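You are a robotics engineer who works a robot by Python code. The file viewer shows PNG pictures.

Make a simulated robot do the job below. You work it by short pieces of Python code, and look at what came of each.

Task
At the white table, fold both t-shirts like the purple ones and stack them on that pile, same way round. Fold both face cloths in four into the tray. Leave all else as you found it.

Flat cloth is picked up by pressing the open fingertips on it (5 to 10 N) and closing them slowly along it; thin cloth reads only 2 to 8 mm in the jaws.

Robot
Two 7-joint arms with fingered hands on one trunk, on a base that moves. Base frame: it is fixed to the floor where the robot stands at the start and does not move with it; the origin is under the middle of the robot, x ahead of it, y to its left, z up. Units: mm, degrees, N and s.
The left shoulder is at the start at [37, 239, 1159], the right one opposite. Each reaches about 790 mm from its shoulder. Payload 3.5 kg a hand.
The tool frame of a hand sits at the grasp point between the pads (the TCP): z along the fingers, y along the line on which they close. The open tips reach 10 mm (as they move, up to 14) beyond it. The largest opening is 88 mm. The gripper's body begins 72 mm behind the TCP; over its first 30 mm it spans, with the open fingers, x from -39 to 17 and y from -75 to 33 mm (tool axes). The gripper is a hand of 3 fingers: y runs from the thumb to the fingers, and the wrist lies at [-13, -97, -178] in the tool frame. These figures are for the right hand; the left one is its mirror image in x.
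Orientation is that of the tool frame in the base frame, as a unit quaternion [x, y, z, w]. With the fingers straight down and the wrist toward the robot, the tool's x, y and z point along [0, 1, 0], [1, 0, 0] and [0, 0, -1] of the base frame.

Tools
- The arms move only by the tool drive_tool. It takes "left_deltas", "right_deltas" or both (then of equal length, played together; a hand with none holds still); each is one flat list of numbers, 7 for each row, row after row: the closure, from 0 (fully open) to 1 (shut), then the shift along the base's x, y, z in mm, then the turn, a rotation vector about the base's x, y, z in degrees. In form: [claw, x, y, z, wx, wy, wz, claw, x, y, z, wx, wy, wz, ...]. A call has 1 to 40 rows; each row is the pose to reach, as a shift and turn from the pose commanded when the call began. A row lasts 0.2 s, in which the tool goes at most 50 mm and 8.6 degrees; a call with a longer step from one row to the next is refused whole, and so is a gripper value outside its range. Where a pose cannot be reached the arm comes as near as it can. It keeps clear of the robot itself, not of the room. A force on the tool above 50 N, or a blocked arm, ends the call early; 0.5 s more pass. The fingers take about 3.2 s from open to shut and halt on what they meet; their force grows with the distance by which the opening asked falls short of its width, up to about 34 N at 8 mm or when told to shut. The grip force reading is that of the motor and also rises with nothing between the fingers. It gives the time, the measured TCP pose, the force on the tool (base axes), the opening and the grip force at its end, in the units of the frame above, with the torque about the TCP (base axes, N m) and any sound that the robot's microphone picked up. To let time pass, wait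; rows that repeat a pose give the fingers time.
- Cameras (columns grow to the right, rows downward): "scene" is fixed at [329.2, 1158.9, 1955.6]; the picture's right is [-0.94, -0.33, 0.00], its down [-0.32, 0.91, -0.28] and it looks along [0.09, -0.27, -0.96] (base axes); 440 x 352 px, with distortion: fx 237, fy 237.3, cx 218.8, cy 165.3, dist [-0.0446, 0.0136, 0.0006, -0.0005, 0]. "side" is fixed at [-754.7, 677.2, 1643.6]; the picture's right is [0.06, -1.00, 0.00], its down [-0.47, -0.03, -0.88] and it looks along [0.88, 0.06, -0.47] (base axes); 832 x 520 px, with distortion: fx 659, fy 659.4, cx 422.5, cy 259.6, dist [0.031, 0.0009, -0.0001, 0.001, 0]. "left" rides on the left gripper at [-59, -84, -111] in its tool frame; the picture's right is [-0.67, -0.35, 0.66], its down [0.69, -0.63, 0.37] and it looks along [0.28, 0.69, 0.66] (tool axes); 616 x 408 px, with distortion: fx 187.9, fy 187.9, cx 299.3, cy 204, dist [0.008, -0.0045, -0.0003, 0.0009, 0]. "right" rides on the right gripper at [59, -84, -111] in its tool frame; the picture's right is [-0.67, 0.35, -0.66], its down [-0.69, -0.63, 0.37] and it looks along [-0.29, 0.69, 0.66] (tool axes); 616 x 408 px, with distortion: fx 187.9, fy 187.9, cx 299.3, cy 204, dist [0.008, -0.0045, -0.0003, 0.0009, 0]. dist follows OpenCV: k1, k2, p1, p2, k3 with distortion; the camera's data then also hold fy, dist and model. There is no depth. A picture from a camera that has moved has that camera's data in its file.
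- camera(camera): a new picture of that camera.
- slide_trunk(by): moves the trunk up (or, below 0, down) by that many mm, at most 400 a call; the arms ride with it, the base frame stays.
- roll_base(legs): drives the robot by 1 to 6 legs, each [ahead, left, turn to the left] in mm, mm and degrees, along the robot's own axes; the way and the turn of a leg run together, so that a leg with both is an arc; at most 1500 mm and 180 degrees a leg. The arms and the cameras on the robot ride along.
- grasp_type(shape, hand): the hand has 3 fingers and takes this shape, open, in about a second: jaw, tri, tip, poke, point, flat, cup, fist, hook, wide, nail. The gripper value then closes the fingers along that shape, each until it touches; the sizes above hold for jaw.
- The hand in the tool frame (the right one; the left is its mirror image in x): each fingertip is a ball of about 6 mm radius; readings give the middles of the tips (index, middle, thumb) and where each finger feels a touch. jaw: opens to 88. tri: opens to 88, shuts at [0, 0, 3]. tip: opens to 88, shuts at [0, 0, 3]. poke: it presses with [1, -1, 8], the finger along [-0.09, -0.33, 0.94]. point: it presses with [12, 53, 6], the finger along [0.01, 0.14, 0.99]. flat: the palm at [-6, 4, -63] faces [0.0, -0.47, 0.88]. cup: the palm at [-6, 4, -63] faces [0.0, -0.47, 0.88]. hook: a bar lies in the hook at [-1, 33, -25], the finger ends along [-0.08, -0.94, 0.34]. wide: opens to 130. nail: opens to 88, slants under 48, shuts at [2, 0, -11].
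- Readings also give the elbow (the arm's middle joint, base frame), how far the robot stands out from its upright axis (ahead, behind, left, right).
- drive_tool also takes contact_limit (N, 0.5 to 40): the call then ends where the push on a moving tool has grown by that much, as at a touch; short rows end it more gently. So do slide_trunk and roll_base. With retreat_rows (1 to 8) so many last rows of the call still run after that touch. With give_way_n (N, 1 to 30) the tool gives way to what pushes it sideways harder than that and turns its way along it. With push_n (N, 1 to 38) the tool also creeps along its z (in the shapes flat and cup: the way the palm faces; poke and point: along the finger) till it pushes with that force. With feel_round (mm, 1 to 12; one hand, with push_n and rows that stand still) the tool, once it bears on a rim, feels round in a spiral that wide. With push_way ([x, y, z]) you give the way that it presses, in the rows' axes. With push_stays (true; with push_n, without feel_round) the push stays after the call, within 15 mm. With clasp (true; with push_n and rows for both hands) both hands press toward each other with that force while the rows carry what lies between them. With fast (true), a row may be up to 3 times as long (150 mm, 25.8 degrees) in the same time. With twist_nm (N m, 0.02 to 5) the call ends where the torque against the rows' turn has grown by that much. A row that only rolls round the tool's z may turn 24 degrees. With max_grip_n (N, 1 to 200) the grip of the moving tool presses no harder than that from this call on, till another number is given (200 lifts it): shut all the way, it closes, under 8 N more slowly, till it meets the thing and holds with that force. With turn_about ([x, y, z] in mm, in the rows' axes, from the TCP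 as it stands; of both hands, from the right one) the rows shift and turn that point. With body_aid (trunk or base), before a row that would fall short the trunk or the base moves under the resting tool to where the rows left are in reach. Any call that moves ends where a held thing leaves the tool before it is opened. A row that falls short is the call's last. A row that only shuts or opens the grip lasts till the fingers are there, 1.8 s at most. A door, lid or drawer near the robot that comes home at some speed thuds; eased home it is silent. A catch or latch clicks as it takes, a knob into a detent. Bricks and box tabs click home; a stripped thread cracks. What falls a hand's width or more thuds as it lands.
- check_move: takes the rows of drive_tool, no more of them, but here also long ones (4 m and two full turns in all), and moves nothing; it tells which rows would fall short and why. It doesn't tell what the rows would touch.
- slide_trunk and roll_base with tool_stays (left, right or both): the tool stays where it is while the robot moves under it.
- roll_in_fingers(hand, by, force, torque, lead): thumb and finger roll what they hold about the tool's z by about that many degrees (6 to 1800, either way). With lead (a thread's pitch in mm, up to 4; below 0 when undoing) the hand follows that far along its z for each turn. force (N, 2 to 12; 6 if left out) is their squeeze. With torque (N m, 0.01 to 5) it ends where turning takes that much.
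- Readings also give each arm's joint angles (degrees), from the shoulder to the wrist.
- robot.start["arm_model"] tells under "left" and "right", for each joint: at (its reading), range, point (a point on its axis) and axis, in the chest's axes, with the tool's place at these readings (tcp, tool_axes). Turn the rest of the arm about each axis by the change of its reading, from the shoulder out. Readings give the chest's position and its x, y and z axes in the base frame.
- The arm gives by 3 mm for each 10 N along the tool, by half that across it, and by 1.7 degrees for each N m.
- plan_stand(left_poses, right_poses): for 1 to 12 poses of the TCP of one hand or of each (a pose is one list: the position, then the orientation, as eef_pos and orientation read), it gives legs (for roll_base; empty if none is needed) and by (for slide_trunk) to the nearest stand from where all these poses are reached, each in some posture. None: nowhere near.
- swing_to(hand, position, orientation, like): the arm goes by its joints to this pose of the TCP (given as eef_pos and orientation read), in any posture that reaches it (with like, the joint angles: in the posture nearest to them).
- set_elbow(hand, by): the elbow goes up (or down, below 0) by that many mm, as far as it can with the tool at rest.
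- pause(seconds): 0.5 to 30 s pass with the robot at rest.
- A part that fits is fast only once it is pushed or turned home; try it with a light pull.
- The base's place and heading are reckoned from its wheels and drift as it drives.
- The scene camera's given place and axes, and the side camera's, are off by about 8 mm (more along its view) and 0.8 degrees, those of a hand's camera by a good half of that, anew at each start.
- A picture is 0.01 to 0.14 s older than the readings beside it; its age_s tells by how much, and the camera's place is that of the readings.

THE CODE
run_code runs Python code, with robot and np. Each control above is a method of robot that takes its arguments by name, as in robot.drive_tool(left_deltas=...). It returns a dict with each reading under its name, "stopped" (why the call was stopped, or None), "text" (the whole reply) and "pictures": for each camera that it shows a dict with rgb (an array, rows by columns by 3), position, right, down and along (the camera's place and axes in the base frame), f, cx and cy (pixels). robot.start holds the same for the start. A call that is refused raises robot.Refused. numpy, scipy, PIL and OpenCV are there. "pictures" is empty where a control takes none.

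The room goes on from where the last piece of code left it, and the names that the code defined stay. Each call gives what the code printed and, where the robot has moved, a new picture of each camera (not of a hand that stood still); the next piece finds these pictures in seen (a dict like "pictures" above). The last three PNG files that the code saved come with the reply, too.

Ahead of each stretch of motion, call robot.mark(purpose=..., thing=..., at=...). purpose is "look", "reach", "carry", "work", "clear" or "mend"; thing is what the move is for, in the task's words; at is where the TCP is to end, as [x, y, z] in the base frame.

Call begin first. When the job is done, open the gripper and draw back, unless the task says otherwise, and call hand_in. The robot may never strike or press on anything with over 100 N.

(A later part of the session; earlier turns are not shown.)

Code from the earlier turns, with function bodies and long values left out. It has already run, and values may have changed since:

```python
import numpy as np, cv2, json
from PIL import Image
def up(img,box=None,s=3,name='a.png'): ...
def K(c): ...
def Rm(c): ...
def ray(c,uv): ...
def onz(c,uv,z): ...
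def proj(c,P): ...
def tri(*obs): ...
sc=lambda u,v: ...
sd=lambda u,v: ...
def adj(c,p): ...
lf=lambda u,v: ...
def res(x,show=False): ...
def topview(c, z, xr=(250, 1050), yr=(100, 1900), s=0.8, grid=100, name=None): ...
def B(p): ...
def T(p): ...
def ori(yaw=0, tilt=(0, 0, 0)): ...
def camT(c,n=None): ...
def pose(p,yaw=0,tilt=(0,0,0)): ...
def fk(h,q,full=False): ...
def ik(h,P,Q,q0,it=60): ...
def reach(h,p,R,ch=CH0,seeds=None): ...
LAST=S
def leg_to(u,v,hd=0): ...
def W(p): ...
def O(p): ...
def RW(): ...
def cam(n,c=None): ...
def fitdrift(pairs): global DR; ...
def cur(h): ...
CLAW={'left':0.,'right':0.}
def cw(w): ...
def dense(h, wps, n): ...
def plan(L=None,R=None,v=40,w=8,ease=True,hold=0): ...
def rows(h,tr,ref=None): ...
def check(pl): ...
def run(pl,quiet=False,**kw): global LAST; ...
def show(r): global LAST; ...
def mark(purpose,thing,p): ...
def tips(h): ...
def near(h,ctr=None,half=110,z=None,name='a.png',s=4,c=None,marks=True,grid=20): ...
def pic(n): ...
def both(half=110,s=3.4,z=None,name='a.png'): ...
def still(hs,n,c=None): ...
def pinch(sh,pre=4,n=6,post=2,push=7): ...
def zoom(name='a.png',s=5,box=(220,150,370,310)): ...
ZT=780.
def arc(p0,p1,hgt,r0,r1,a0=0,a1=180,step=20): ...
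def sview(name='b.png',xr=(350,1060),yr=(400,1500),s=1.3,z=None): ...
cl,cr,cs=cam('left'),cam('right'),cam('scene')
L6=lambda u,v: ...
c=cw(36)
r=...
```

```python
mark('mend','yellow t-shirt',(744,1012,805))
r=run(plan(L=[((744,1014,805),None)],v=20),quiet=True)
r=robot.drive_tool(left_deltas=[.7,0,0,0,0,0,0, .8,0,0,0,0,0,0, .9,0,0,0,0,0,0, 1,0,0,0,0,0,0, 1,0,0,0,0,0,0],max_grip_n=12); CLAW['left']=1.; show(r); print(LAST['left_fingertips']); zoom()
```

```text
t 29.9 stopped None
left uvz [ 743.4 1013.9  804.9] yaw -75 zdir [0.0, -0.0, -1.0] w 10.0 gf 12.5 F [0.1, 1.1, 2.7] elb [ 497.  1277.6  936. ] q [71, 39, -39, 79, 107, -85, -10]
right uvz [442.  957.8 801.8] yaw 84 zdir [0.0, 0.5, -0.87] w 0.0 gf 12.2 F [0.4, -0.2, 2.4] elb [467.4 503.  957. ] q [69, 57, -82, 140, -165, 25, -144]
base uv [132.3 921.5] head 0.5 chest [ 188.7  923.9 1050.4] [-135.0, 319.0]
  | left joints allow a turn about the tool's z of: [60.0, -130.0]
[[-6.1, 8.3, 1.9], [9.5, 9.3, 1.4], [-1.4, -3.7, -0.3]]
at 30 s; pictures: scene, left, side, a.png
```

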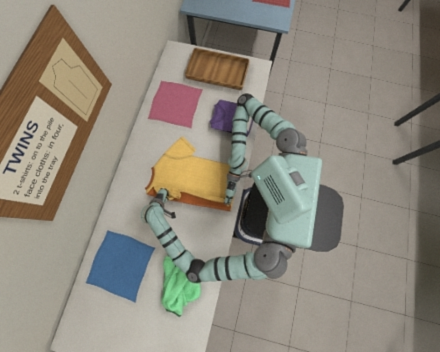

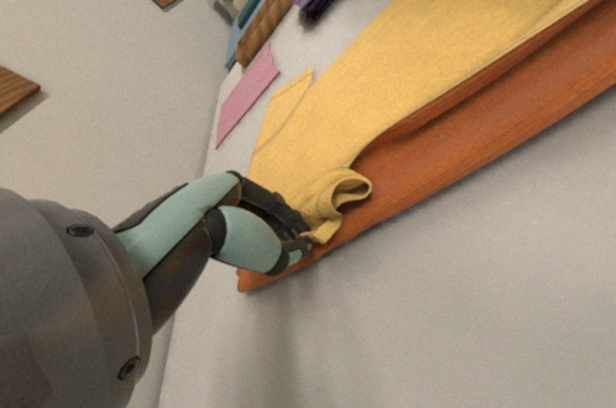

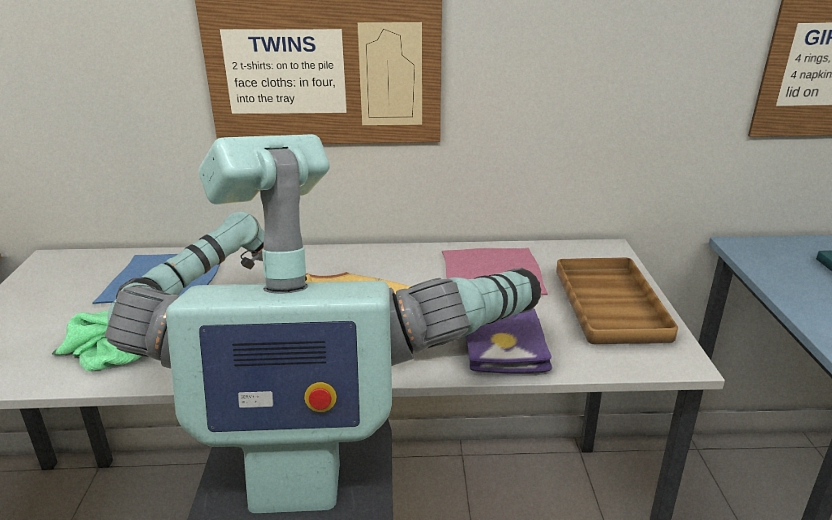

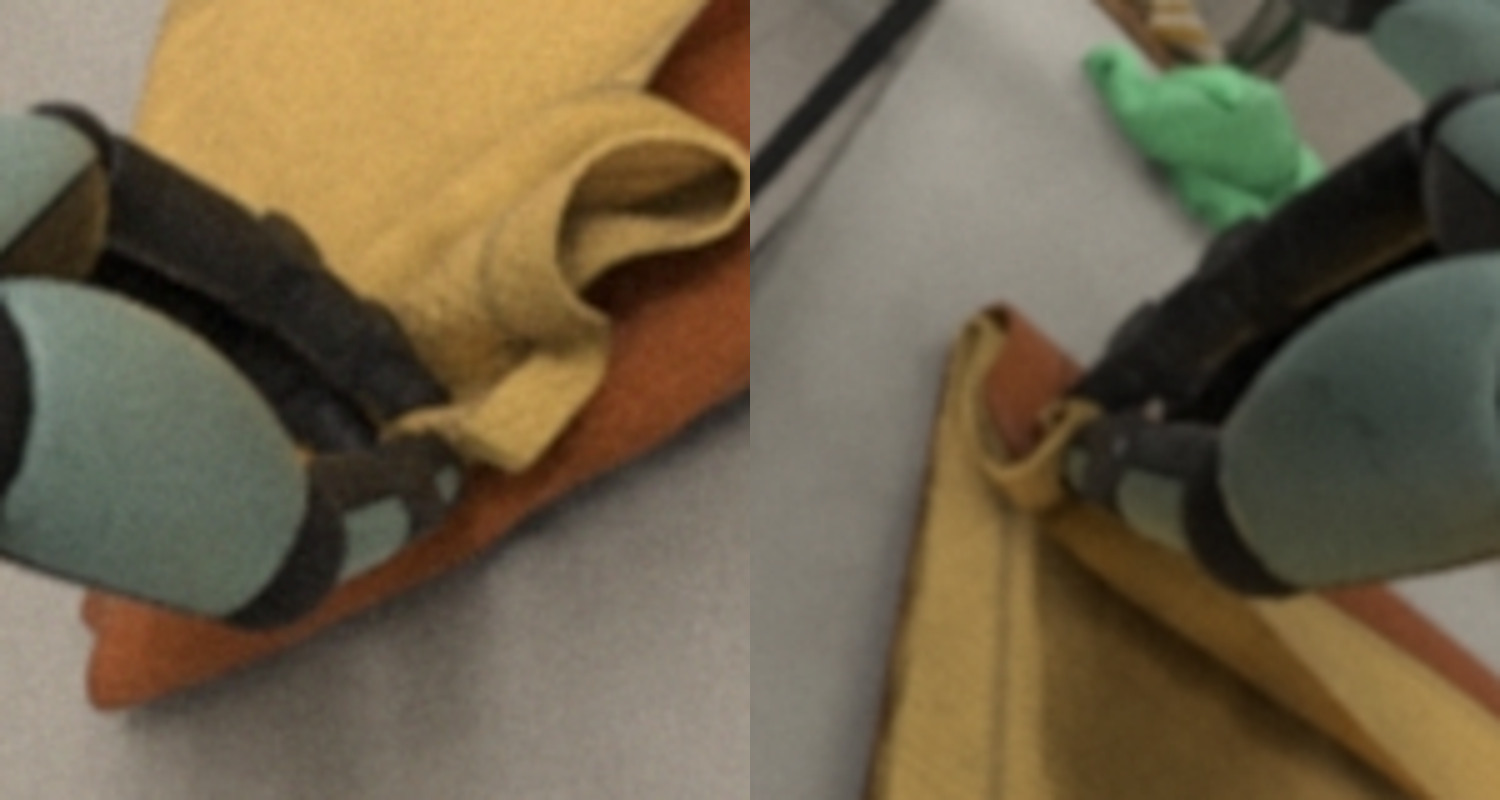

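```python
mark('work','yellow t-shirt',(758,882,803))
r=run(plan(L=[((748,990,835),ori(-76,(6,0,0))),((753,940,838),ori(-78,(15,0,0))),((757,900,818),ori(-80,(22,0,0))),((758,882,803),ori(-80,(25,0,0)))],
 R=[((442,953,806),None),((441,945,806),None),((440,937,803),None),((440,932,800),None)],v=25))
print(LAST['left_fingertips'],LAST['right_fingertips']); zoom(); sview();
```

```text
t 33.0 stopped None
left uvz [757.8 881.9 802.6] yaw -79 zdir [-0.0, 0.42, -0.91] w 6.0 gf 11.5 F [0.8, 1.8, 1.3] elb [ 533.7 1086.2 1004. ] q [96, 9, -55, 41, 100, -96, -5]
right uvz [439.4 932.6 800.3] yaw 84 zdir [0.0, 0.5, -0.87] w 0.0 gf 11.7 F [1.1, 0.7, 2.0] elb [448.5 479.  964. ] q [66, 62, -81, 142, -160, 21, -148]
base uv [132.3 921.5] head 0.5 chest [ 188.9  923.  1050.1] [-135.0, 319.0]
  | left joints allow a turn about the tool's z of: [10.0, -110.0] | right joints allow a turn about the tool's z of: [10.0, -110.0]
[[-5.9, 6.9, 3.8], [9.4, 6.0, 1.8], [-0.3, -3.0, 0.9]] [[3.4, 8.5, 4.2], [-10.1, 4.7, 2.9], [0.7, 0.2, 1.5]]
at 33 s; pictures: scene, right, left, side, a.png, b.png
```

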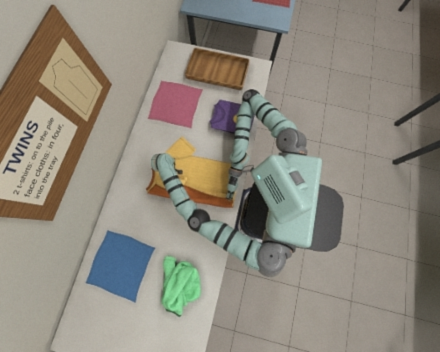

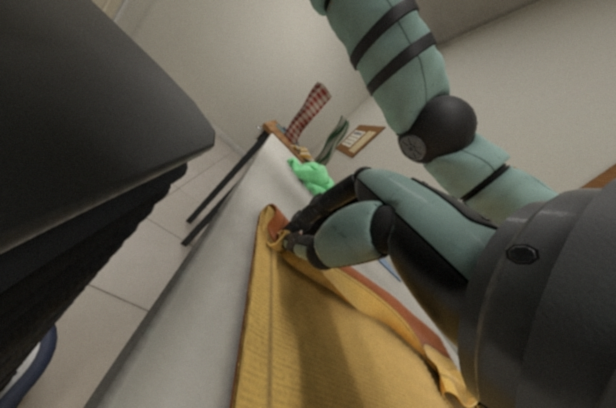

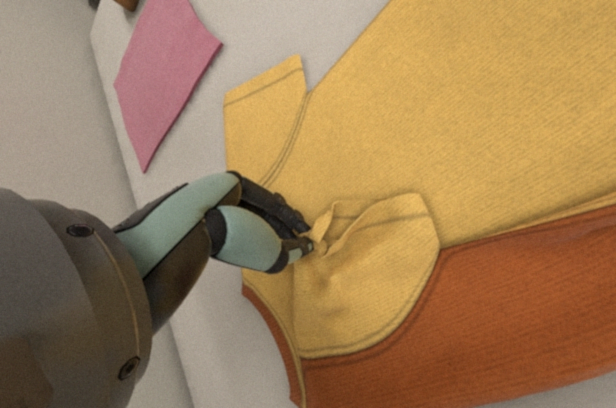

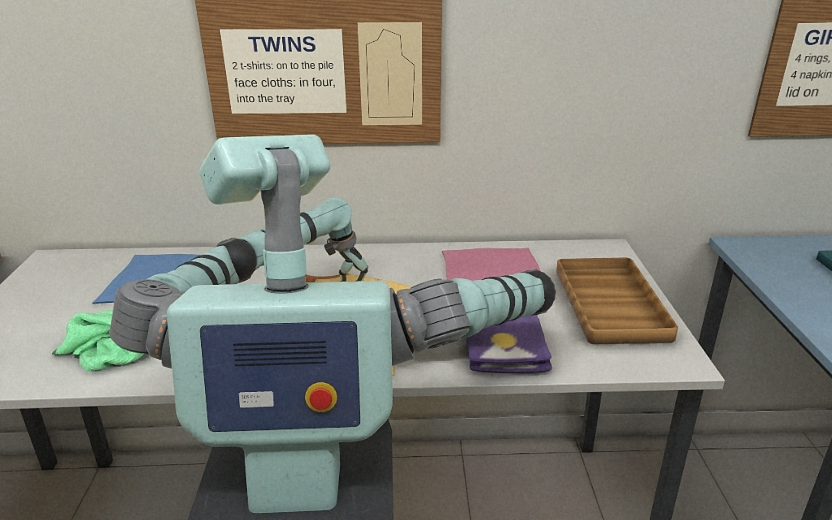

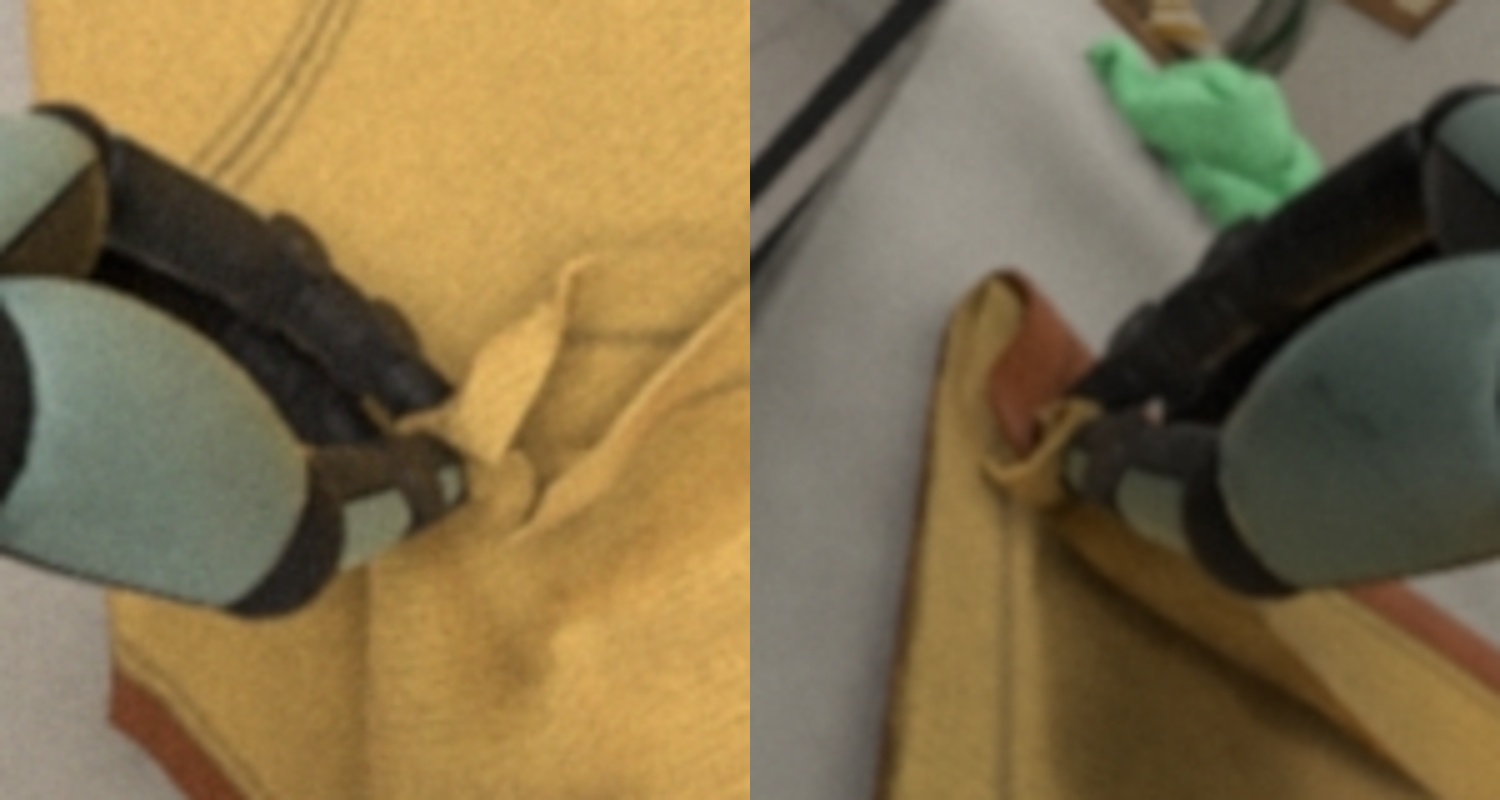

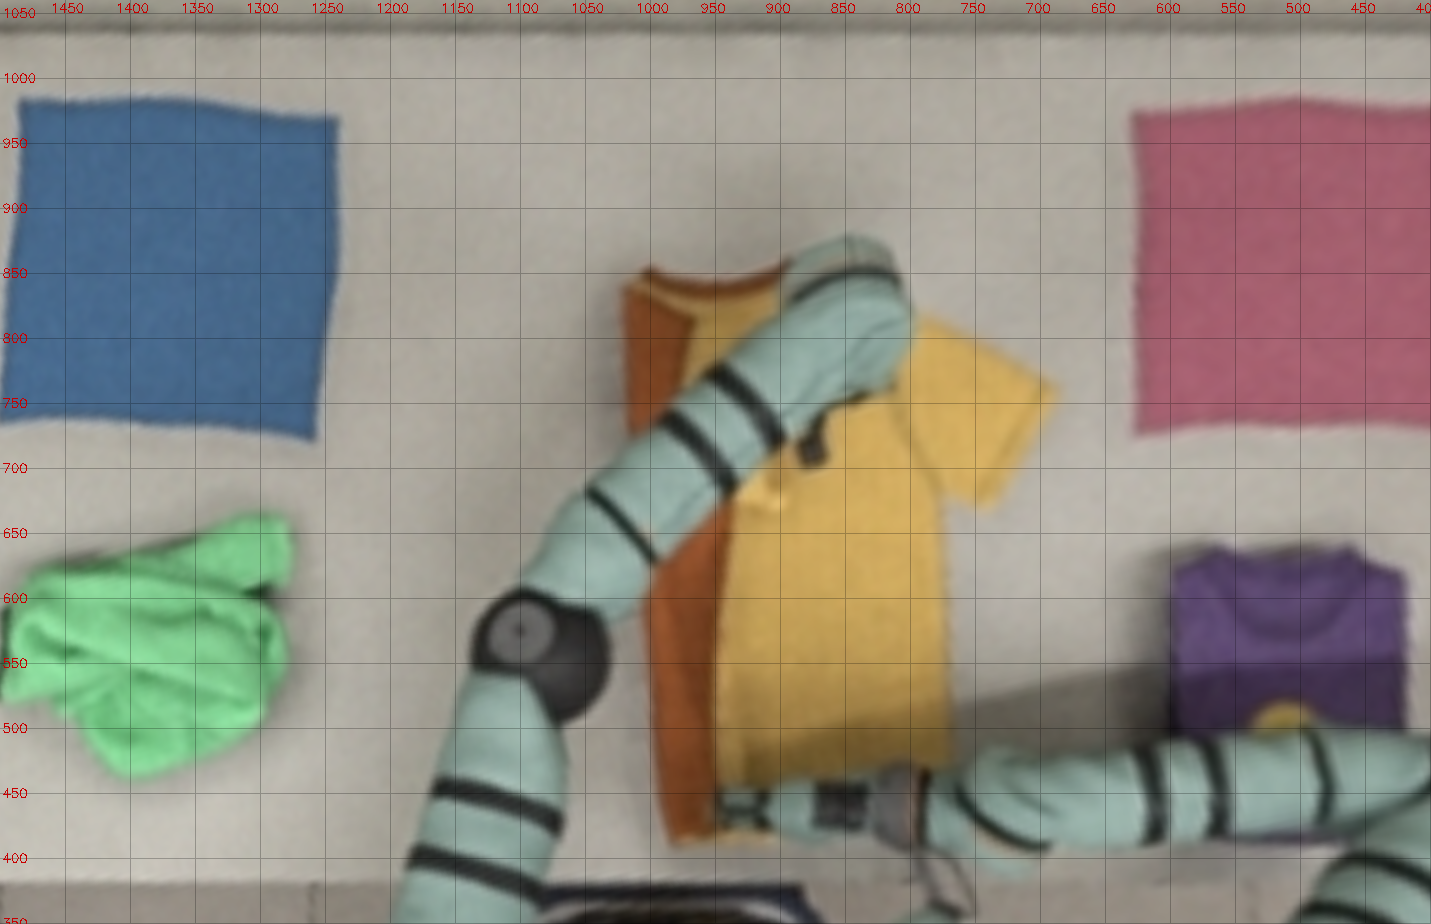

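```python
mark('mend','yellow t-shirt',(756,912,805))
oL=lambda t:ori(-80,(t,0,0)); oR=lambda t:ori(85,(t,0,0))
pl=plan(L=[((757,930,875),oL(17)),((756,1000,908),oL(8)),((756,1046,890),oL(3)),((756,995,885),oL(12)),((756,942,850),oL(22)),((756,914,806),oL(28))],
        R=[((438,960,835),oR(22)),((437,1005,848),oR(14)),((437,1038,824),oR(10)),((437,1022,824),oR(20)),((437,1006,816),oR(28)),((437,997,803),oR(33))],v=28)
r=run(pl); zoom(); sview();
```

```text
t 36.7 stopped None
left uvz [755.8 914.8 806.8] yaw -79 zdir [-0.0, 0.47, -0.88] w 6.0 gf 12.2 F [0.3, 1.5, 2.3] elb [ 538.9 1114.8 1000. ] q [94, 14, -56, 48, 101, -102, -1]
right uvz [436.4 997.1 803.2] yaw 85 zdir [0.0, 0.55, -0.84] w 0.0 gf 12.3 F [0.5, 1.2, -0.1] elb [468.8 533.  914. ] q [64, 48, -77, 136, -165, 29, -150]
base uv [132.3 921.5] head 0.5 chest [ 188.8  923.5 1050.6] [-135.0, 319.0]
  | left joints allow a turn about the tool's z of: [10.0, -120.0] | right joints allow a turn about the tool's z of: [10.0, -120.0]
at 37 s; pictures: scene, right, left, side, a.png, b.png
```

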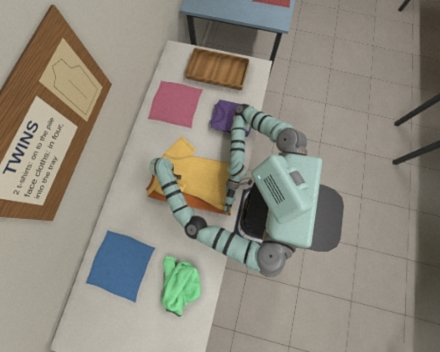

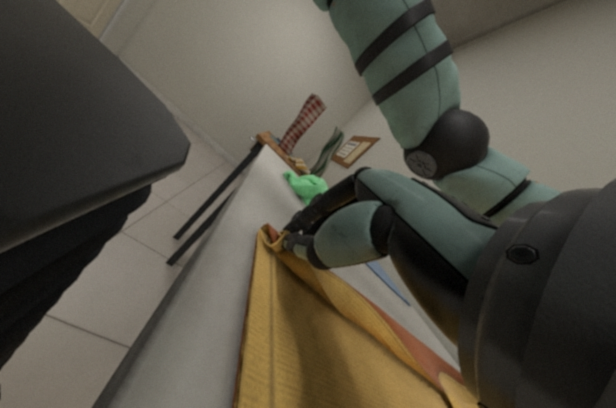

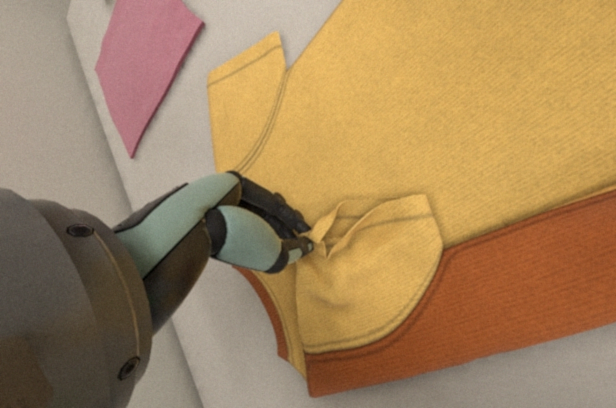

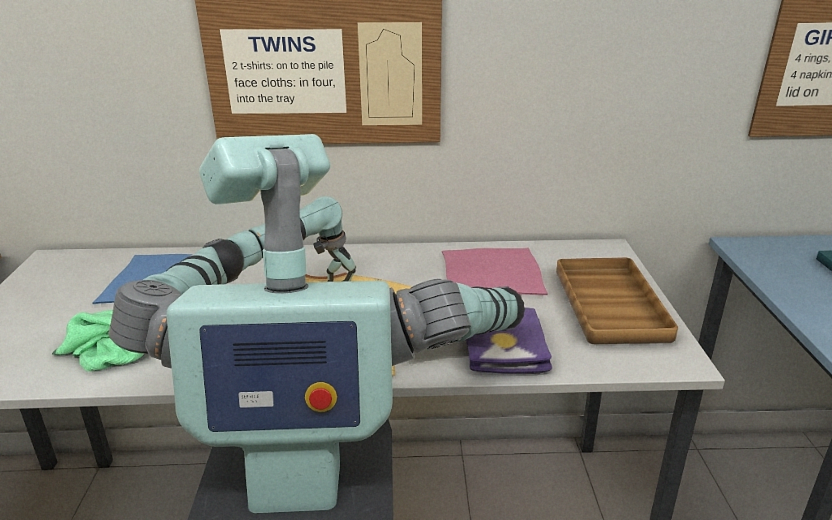

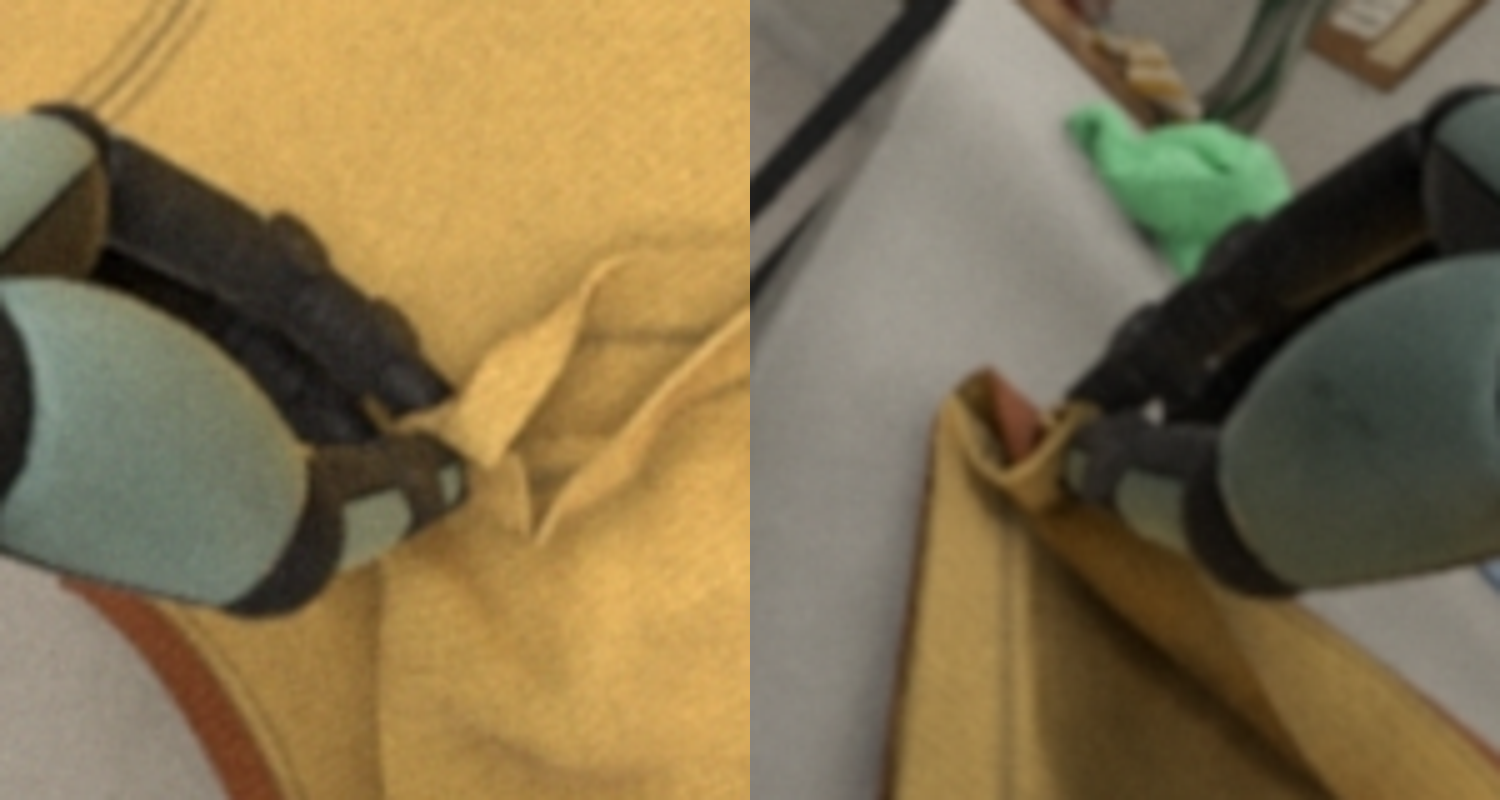

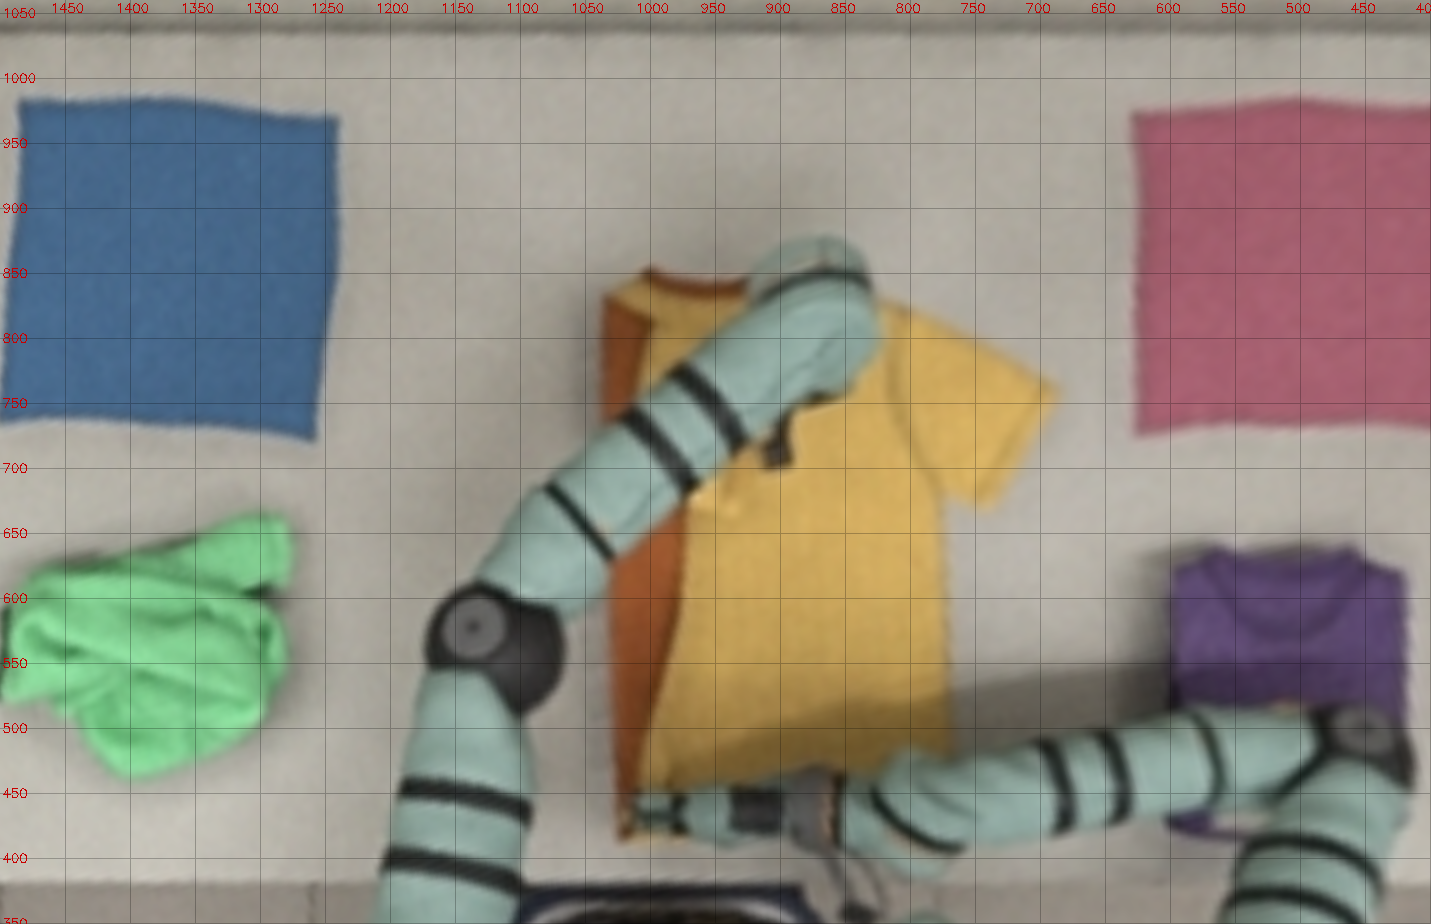

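```python
mark('clear','yellow t-shirt',(700,930,900))
c=cw(22)
run(plan(L=[((756,911,805),None,1.)],R=[((437,986,803),None,1.)],v=25,ease=False),quiet=True)
run(plan(L=[((756,909,806),None,c)],R=[((437,984,804),None,c)],v=25,ease=False,hold=2),quiet=True)
r=run(plan(L=[((756,885,810),oL(28),c),((750,875,850),oL(18),c),((690,940,905),oL(5),c)],R=[((437,955,805),oR(30),c),((440,925,845),oR(20),c),((490,810,880),ori(80,(5,0,0)),c)],v=35))
sview(); topview(pic('left'),ZT+8,xr=(380,900),yr=(650,1150),s=2,grid=50,name='a.png');
```

```text
t 40.0 stopped None
left uvz [750.7 875.8 847. ] yaw -79 zdir [-0.0, 0.33, -0.94] w 21.4 gf 0.1 F [-1.0, -0.1, 1.8] elb [ 540.7 1112.6 1011. ] q [96, 14, -51, 51, 104, -99, 0]
right uvz [439.  937.1 825. ] yaw 84 zdir [0.0, 0.42, -0.91] w 23.5 gf 0.1 F [-0.7, 1.4, 0.2] elb [443.6 487.6 933. ] q [60, 58, -64, 145, -142, 41, -172]
base uv [132.2 921.6] head 0.5 chest [ 189.1  923.2 1049.5] [-135.0, 319.0]
  | right hand out of reach, approached as far as the arm can: row 3 (row 3: joint 4, 7 at its end (1 is at the shoulder); short by 19.0 mm and 3.0 degrees) | left joints allow a turn about the tool's z of: [10.0, -120.0] | right joints allow a turn about the tool's z of: [0.0, -130.0]
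at 40 s; pictures: scene, right, left, side, b.png, a.png
```

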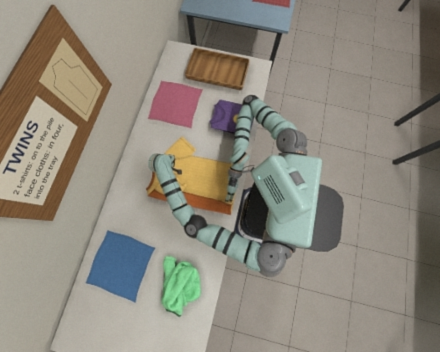

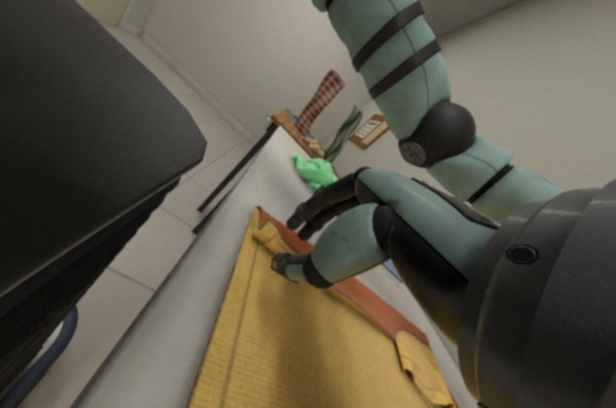

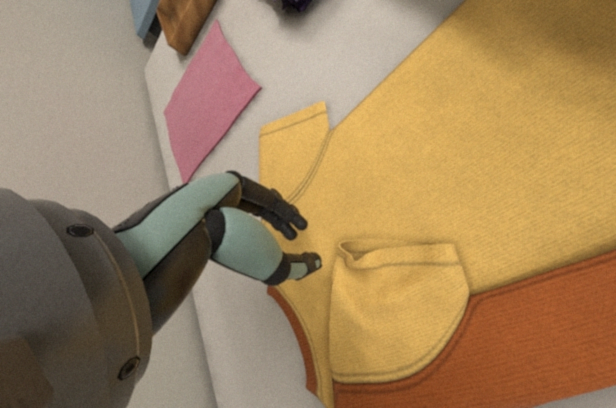

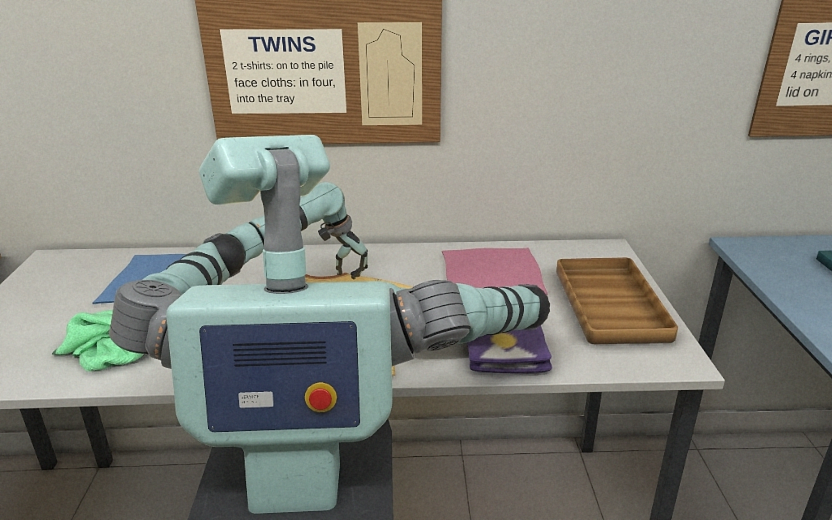

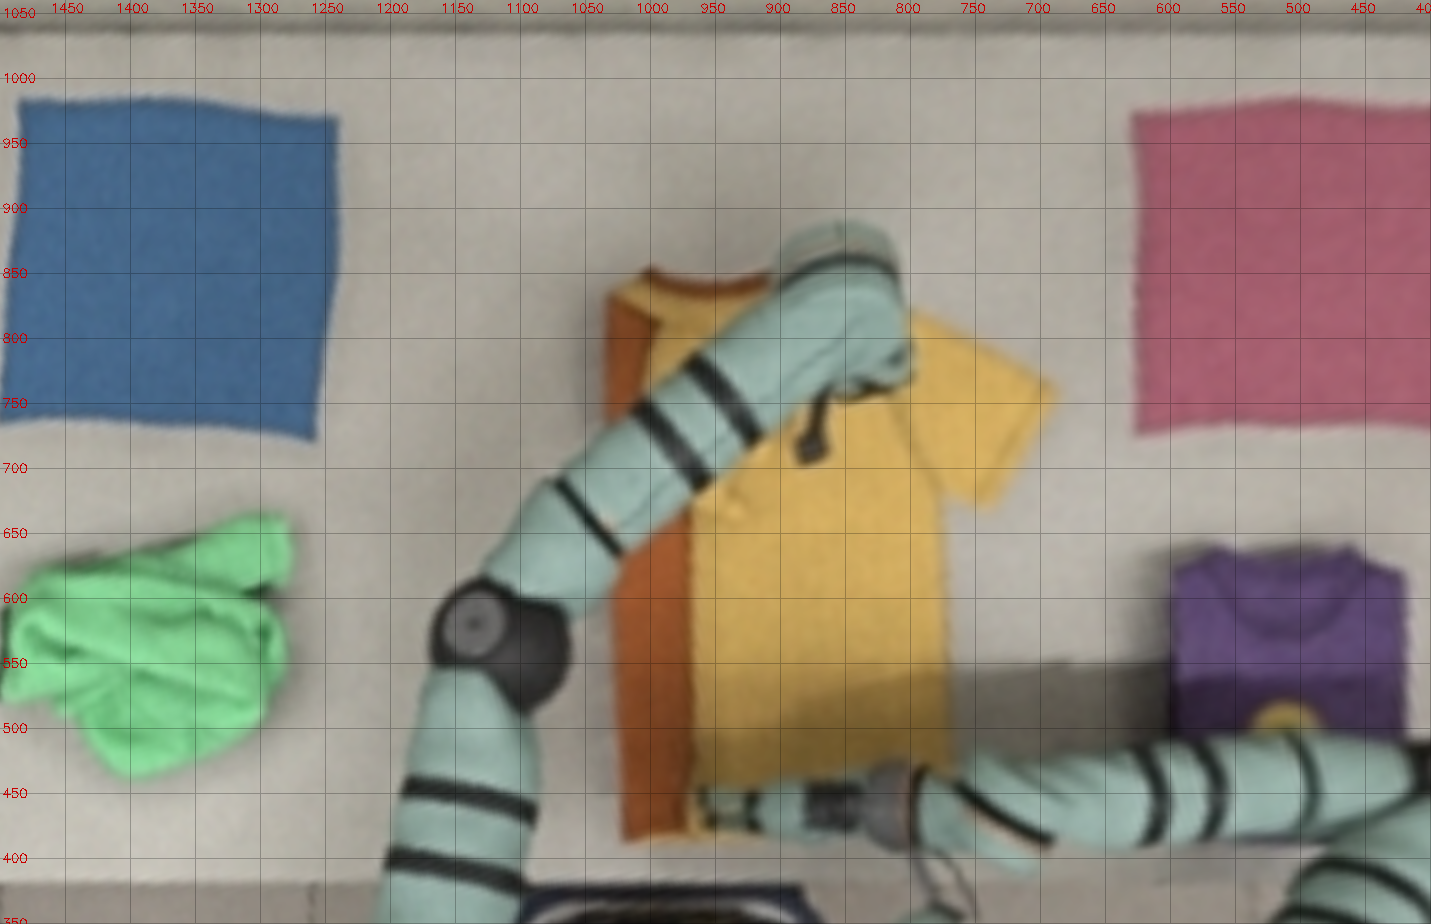

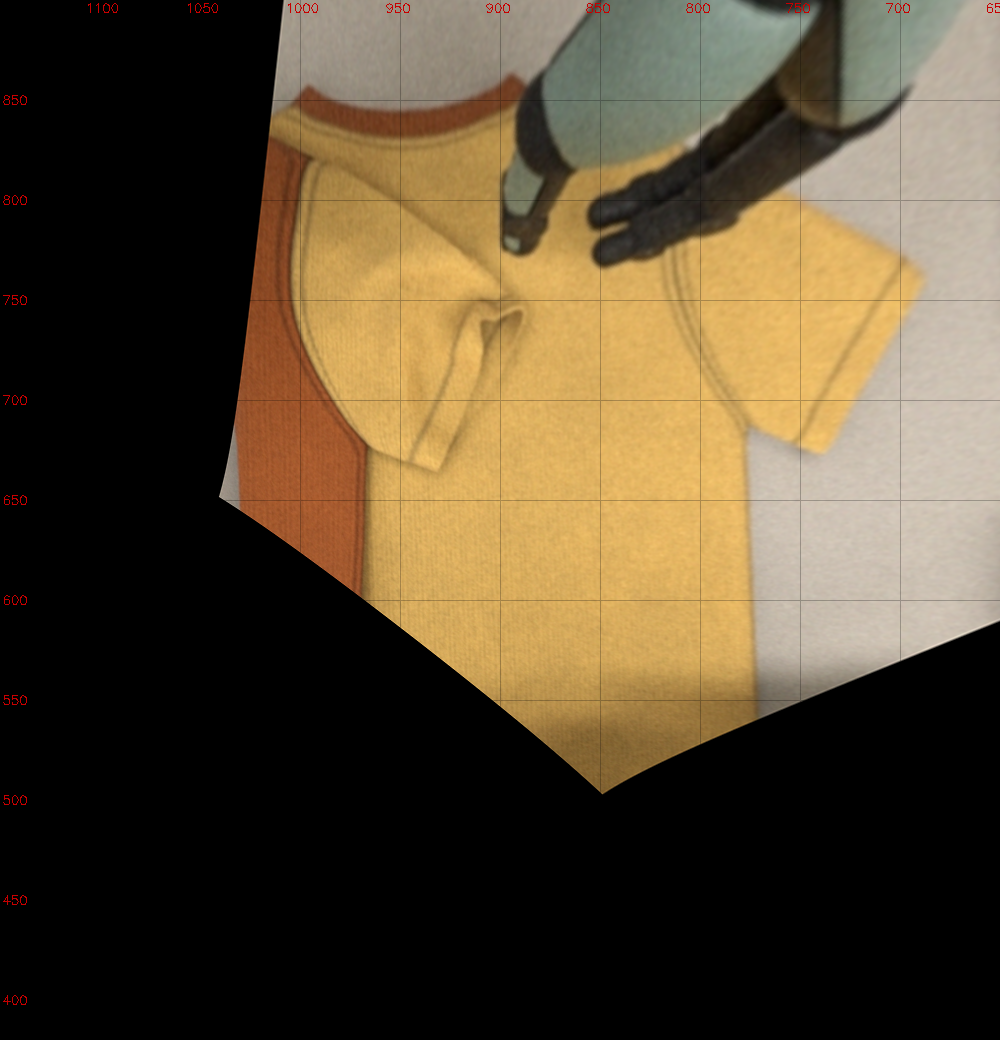

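```python
c=cw(32)
def wpsR2(yl,tl):
    Lw=[((690,930,900),ori(-75,(5,0,0)),c),((540,930,900),ori(-70),c),((450,810,850),ori(yl),c),((437,789,815),ori(yl),c)]
    Rw=[((490,870,860),ori(75,(10,0,0)),c),((620,730,880),ori(72),c),((750,715,850),ori(72),c),((762,717,815),ori(72),c)]
    return Lw,Rw
for yl,tl in((-85,25),(-70,25)):
    Lw,Rw=wpsR2(yl,tl)
    check(plan(L=Lw,R=Rw))
    Lw2=Lw+[((437,808,790),None)]+arc((437,808,790),(437,881,803),42,ori(yl),ori(yl,(-tl,0,0)),step=45)+[((440,915,810),None),((470,960,860),ori(yl))]
    Rw2=Rw+[((766,730,790),None)]+arc((766,730,790),(755,976,812),105,ori(72),ori(75,(-22,0,0)),step=45)+[((755,1000,815),None),((740,1000,870),ori(70))]
    check(plan(L=Lw2,R=Rw2))
```

```text
14 rows: right hand would fall short: row 1, 2, 3, 5, 6, 7, 8, 9, 10, 11, 12, 13, 14 (row 1: joint 4, 7 at its end (1 is at the shoulder); short by 10.0 mm and 2.0 degrees; another posture of the arm reaches the last pose; with body_aid the robot looks for a place from which the rows are in reach)
left fingertips at the last pose, as now bent (base frame): [[352.0, 816.0, 811.0], [365.0, 818.0, 812.0], [350.0, 851.0, 812.0]]
right fingertips at the last pose, as now bent (base frame): [[682.0, 817.0, 812.0], [696.0, 814.0, 812.0], [680.0, 782.0, 813.0]]
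28 rows: right hand would fall short: row 1, 2, 3, 5, 6, 7, 8, 9, 10, 11, 12, 13, 23, 24, 25 (row 1: joint 4, 7 at its end (1 is at the shoulder); short by 10.0 mm and 2.0 degrees; the last pose is in reach with the trunk moved by -100.0 mm; with body_aid the robot looks for a place from which the rows are in reach)
left fingertips at the last pose, as now bent (base frame): [[365.0, 989.0, 856.0], [379.0, 992.0, 857.0], [363.0, 1025.0, 857.0]]
right fingertips at the last pose, as now bent (base frame): [[629.0, 1096.0, 867.0], [643.0, 1092.0, 867.0], [626.0, 1061.0, 868.0]]
14 rows: right hand would fall short: row 1, 2, 3, 5, 6, 7, 8, 9, 10, 11, 12, 13, 14 (row 1: joint 4, 7 at its end (1 is at the shoulder); short by 10.0 mm and 2.0 degrees; another posture of the arm reaches the last pose; with body_aid the robot looks for a place from which the rows are in reach)
left fingertips at the last pose, as now bent (base frame): [[356.0, 816.0, 811.0], [369.0, 822.0, 812.0], [345.0, 849.0, 812.0]]
right fingertips at the last pose, as now bent (base frame): [[682.0, 817.0, 812.0], [696.0, 814.0, 812.0], [680.0, 782.0, 813.0]]
28 rows: left hand would fall short: row 25, 26, 27, 28 (row 25: joint 4 at its end (1 is at the shoulder); short by 25.0 mm and 4.0 degrees; another posture of the arm reaches the last pose; with body_aid the robot looks for a place from which the rows are in reach)
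right hand would fall short: row 1, 2, 3, 5, 6, 7, 8, 9, 10, 11, 12, 13, 23, 24, 25 (row 1: joint 4, 7 at its end (1 is at the shoulder); short by 10.0 mm and 2.0 degrees; the last pose is in reach with the trunk moved by -100.0 mm; with body_aid the robot looks for a place from which the rows are in reach)
left fingertips at the last pose, as now bent (base frame): [[370.0, 990.0, 856.0], [382.0, 996.0, 857.0], [359.0, 1023.0, 857.0]]
right fingertips at the last pose, as now bent (base frame): [[629.0, 1096.0, 867.0], [643.0, 1092.0, 867.0], [626.0, 1061.0, 868.0]]
at 40 s; pictures: scene, side
```

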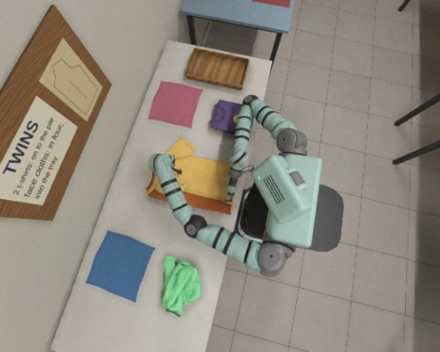

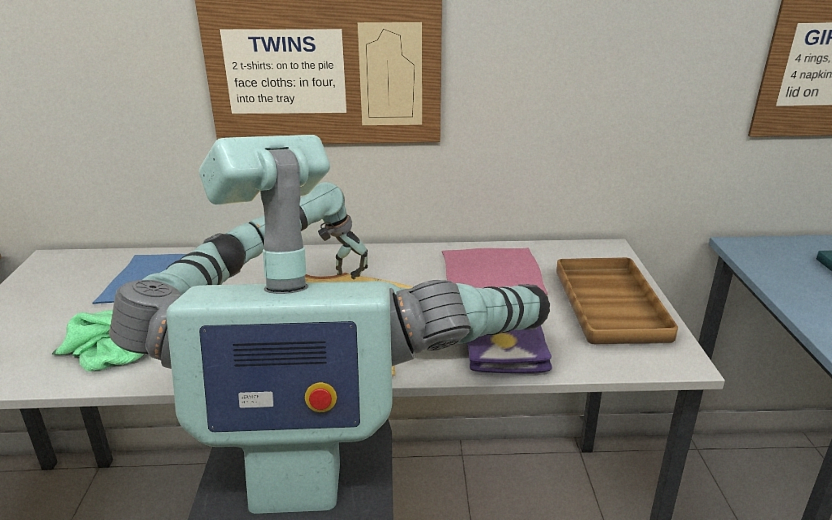

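```python
ql=LAST['left_joint angles']; print(fk('left',ql),fk('right',ql))
def chest():
    A=np.array(LAST['chest axes']).T
    return W(LAST['chest position']),RW().as_matrix()@A
def links(h,q,ch=None):
    ch=ch or chest(); p,R,pts,ax=fk(h,q,True); return (ch[1]@pts.T).T+ch[0], ch[1]@p+ch[0], ch[1]@R
for s in([65,50,-32,70,116,-89,-24],[80,50,-60,70,90,-89,0],[90,50,-80,70,60,-80,30]):
    q,e=reach('right',(745,720,880),ori(72),chest(),[s]); print(q,e,links('right',q)[0][3])
    q0=np.array(LAST['right_joint angles'])
    for t in np.linspace(0,1,7):
        pts,p,R=links('right',q0+(q-q0)*t); print('   ',p,np.round(R[:,2],2),pts[3],pts[5])
```

```text
(array([592.6, -55.4, -41.5]), array([[ 0.9,  0.2,  0.3],
       [ 0.2, -0.9,  0.3],
       [ 0.3, -0.3, -0.9]])) (array([592.6,  51.5, -41.6]), array([[-0.9,  0.2,  0.3],
       [ 0.2,  0.9, -0.3],
       [-0.3, -0.3, -0.9]]))
[ 70.3  56.1 -32.3  81.9 122.7 -94.5 -10. ] 0.49359498188376794 [479.6 500.8 978.3]
    [437.5 935.1 826.7] [ 0.   0.4 -0.9] [445.3 485.1 931.2] [441.3 772.  947.5]
    [464.2 967.  912.5] [-0.5  0.7 -0.5] [452.2 488.1 938.5] [499.8 771.1 952.2]
    [ 595.6  952.7 1016.6] [-0.3  0.9  0.4] [458.6 490.9 946.1] [557.3 760.1 965.5]
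    [ 763.3  860.4 1041.9] [0.5 0.5 0.7] [464.6 493.6 953.9] [610.9 738.9 985.4]
    [853.  747.1 968.9] [ 1.  -0.1  0.2] [470.  496.1 961.9] [ 658.   708.3 1009.4]
    [827.4 699.7 882.2] [ 0.7 -0.3 -0.7] [475.  498.5 970. ] [ 696.9  669.3 1034.7]
    [744.6 720.  880.2] [ 0.  0. -1.] [479.6 500.8 978.3] [ 726.7  623.9 1058. ]
[ 75.   61.  -42.8  82.1 126.6 -86.1 -14.3] 0.00498038744123191 [ 478.   490.8 1005.3]
    [437.5 935.1 826.7] [ 0.   0.4 -0.9] [445.3 485.1 931.2] [441.3 772.  947.5]
    [460.  963.  900.9] [-0.6  0.7 -0.5] [452.6 486.2 943. ] [499.  769.7 948.8]
    [587.7 955.  994.3] [-0.3  0.9  0.3] [459.2 487.2 955. ] [556.2 757.7 958.7]
    [ 754.9  872.3 1016.9] [0.5 0.6 0.6] [465.  488.1 967.3] [609.8 736.2 976.5]
    [847.  759.3 951.4] [ 1.  -0.   0.2] [470.1 489.1 979.8] [ 657.4  706.  1000.5]
    [824.4 703.2 874.4] [ 0.7 -0.3 -0.6] [474.4 490.  992.5] [ 697.   668.1 1028.4]
    [745. 720. 880.] [ 0. -0. -1.] [ 478.   490.8 1005.3] [ 727.1  623.9 1057.9]
[ 86.3  67.4 -63.7  82.6 134.9 -72.9 -22.7] 0.19599297095211327 [ 476.2  483.6 1054.1]
    [437.5 935.1 826.7] [ 0.   0.4 -0.9] [445.3 485.1 931.2] [441.3 772.  947.5]
    [450.1 956.8 882.7] [-0.6  0.6 -0.5] [455.2 484.7 951.2] [497.1 769.  943.5]
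    [569.8 958.5 958.9] [-0.4  0.9  0.2] [463.2 484.5 971.6] [553.2 756.4 948.6]
    [735.3 891.7 974.6] [0.5 0.7 0.5] [469.3 484.3 992.3] [606.9 734.9 963.2]
    [831.7 779.9 919.7] [1.  0.1 0.1] [ 473.5  484.1 1013.1] [655.5 705.  987.2]
    [815.  710.1 860.4] [ 0.7 -0.2 -0.7] [ 475.8  483.9 1033.7] [ 696.3  667.6 1019.4]
    [745.  719.9 880.1] [ 0. -0. -1.] [ 476.2  483.6 1054.1] [ 727.   623.8 1058. ]
at 40 s; pictures: none, as the robot has not moved
```

```python
c=cw(32)
mark('clear','yellow t-shirt',(560,1130,900))
run(plan(L=[((700,960,890),ori(-78,(5,0,0)),c),((560,1130,900),ori(-80),c)],v=45),quiet=True)
def swing(h,p,R,like=None):
    kw=dict(hand=h,position=[float(x) for x in O(p)],orientation=[float(x) for x in (RW().inv()*R).as_quat()])
    if like is not None: kw['like']=[float(x) for x in like]
    r=robot.swing_to(**kw); show(r); return r
mark('reach','yellow t-shirt',(755,716,860))
r=swing('right',(755,716,860),ori(72),[75,58,-42,80,124,-86,-16])
Lw=[((480,930,880),ori(-83),c),((442,810,850),ori(-85),c),((437,789,815),ori(-85),c)]
Rw=[((757,716,850),ori(72),c),((760,717,835),ori(72),c),((762,717,815),ori(72),c)]
check(plan(L=Lw,R=Rw))
Lw2=Lw+[((437,808,790),None)]+arc((437,808,790),(437,881,803),42,ori(-85),ori(-85,(-25,0,0)),step=45)+[((440,915,810),None),((470,960,860),ori(-85))]
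Rw2=Rw+[((766,730,790),None)]+arc((766,730,790),(755,976,812),105,ori(72),ori(68,(-20,0,0)),step=45)+[((750,1000,815),None),((730,990,870),ori(65))]
check(plan(L=Lw2,R=Rw2));
```

```text
t 48.3 stopped None
left uvz [ 561.1 1129.4  899.6] yaw -80 zdir [0.0, 0.0, -1.0] w 30.3 gf 0.0 F [0.6, -0.3, 1.7] elb [ 368.5 1431.1  996. ] q [49, 76, -18, 124, 130, -88, 0]
right uvz [755.2 715.8 860.1] yaw 72 zdir [-0.0, -0.0, -1.0] w 23.5 gf 0.1 F [0.4, 2.5, 1.1] elb [477.2 499.9 995. ] q [73, 59, -41, 78, 125, -87, -18]
base uv [132.3 921.5] head 0.5 chest [ 188.6  924.1 1050.5] [-135.0, 319.0]
11 rows: every row is in reach
left fingertips at the last pose, as now bent (base frame): [[351.0, 811.0, 811.0], [365.0, 814.0, 812.0], [348.0, 855.0, 812.0]]
right fingertips at the last pose, as now bent (base frame): [[682.0, 817.0, 812.0], [696.0, 814.0, 812.0], [680.0, 781.0, 813.0]]
25 rows: every row is in reach
left fingertips at the last pose, as now bent (base frame): [[365.0, 985.0, 856.0], [379.0, 988.0, 857.0], [361.0, 1029.0, 857.0]]
right fingertips at the last pose, as now bent (base frame): [[621.0, 1084.0, 867.0], [635.0, 1080.0, 867.0], [615.0, 1050.0, 868.0]]
at 48 s; pictures: scene, right, left, side
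```

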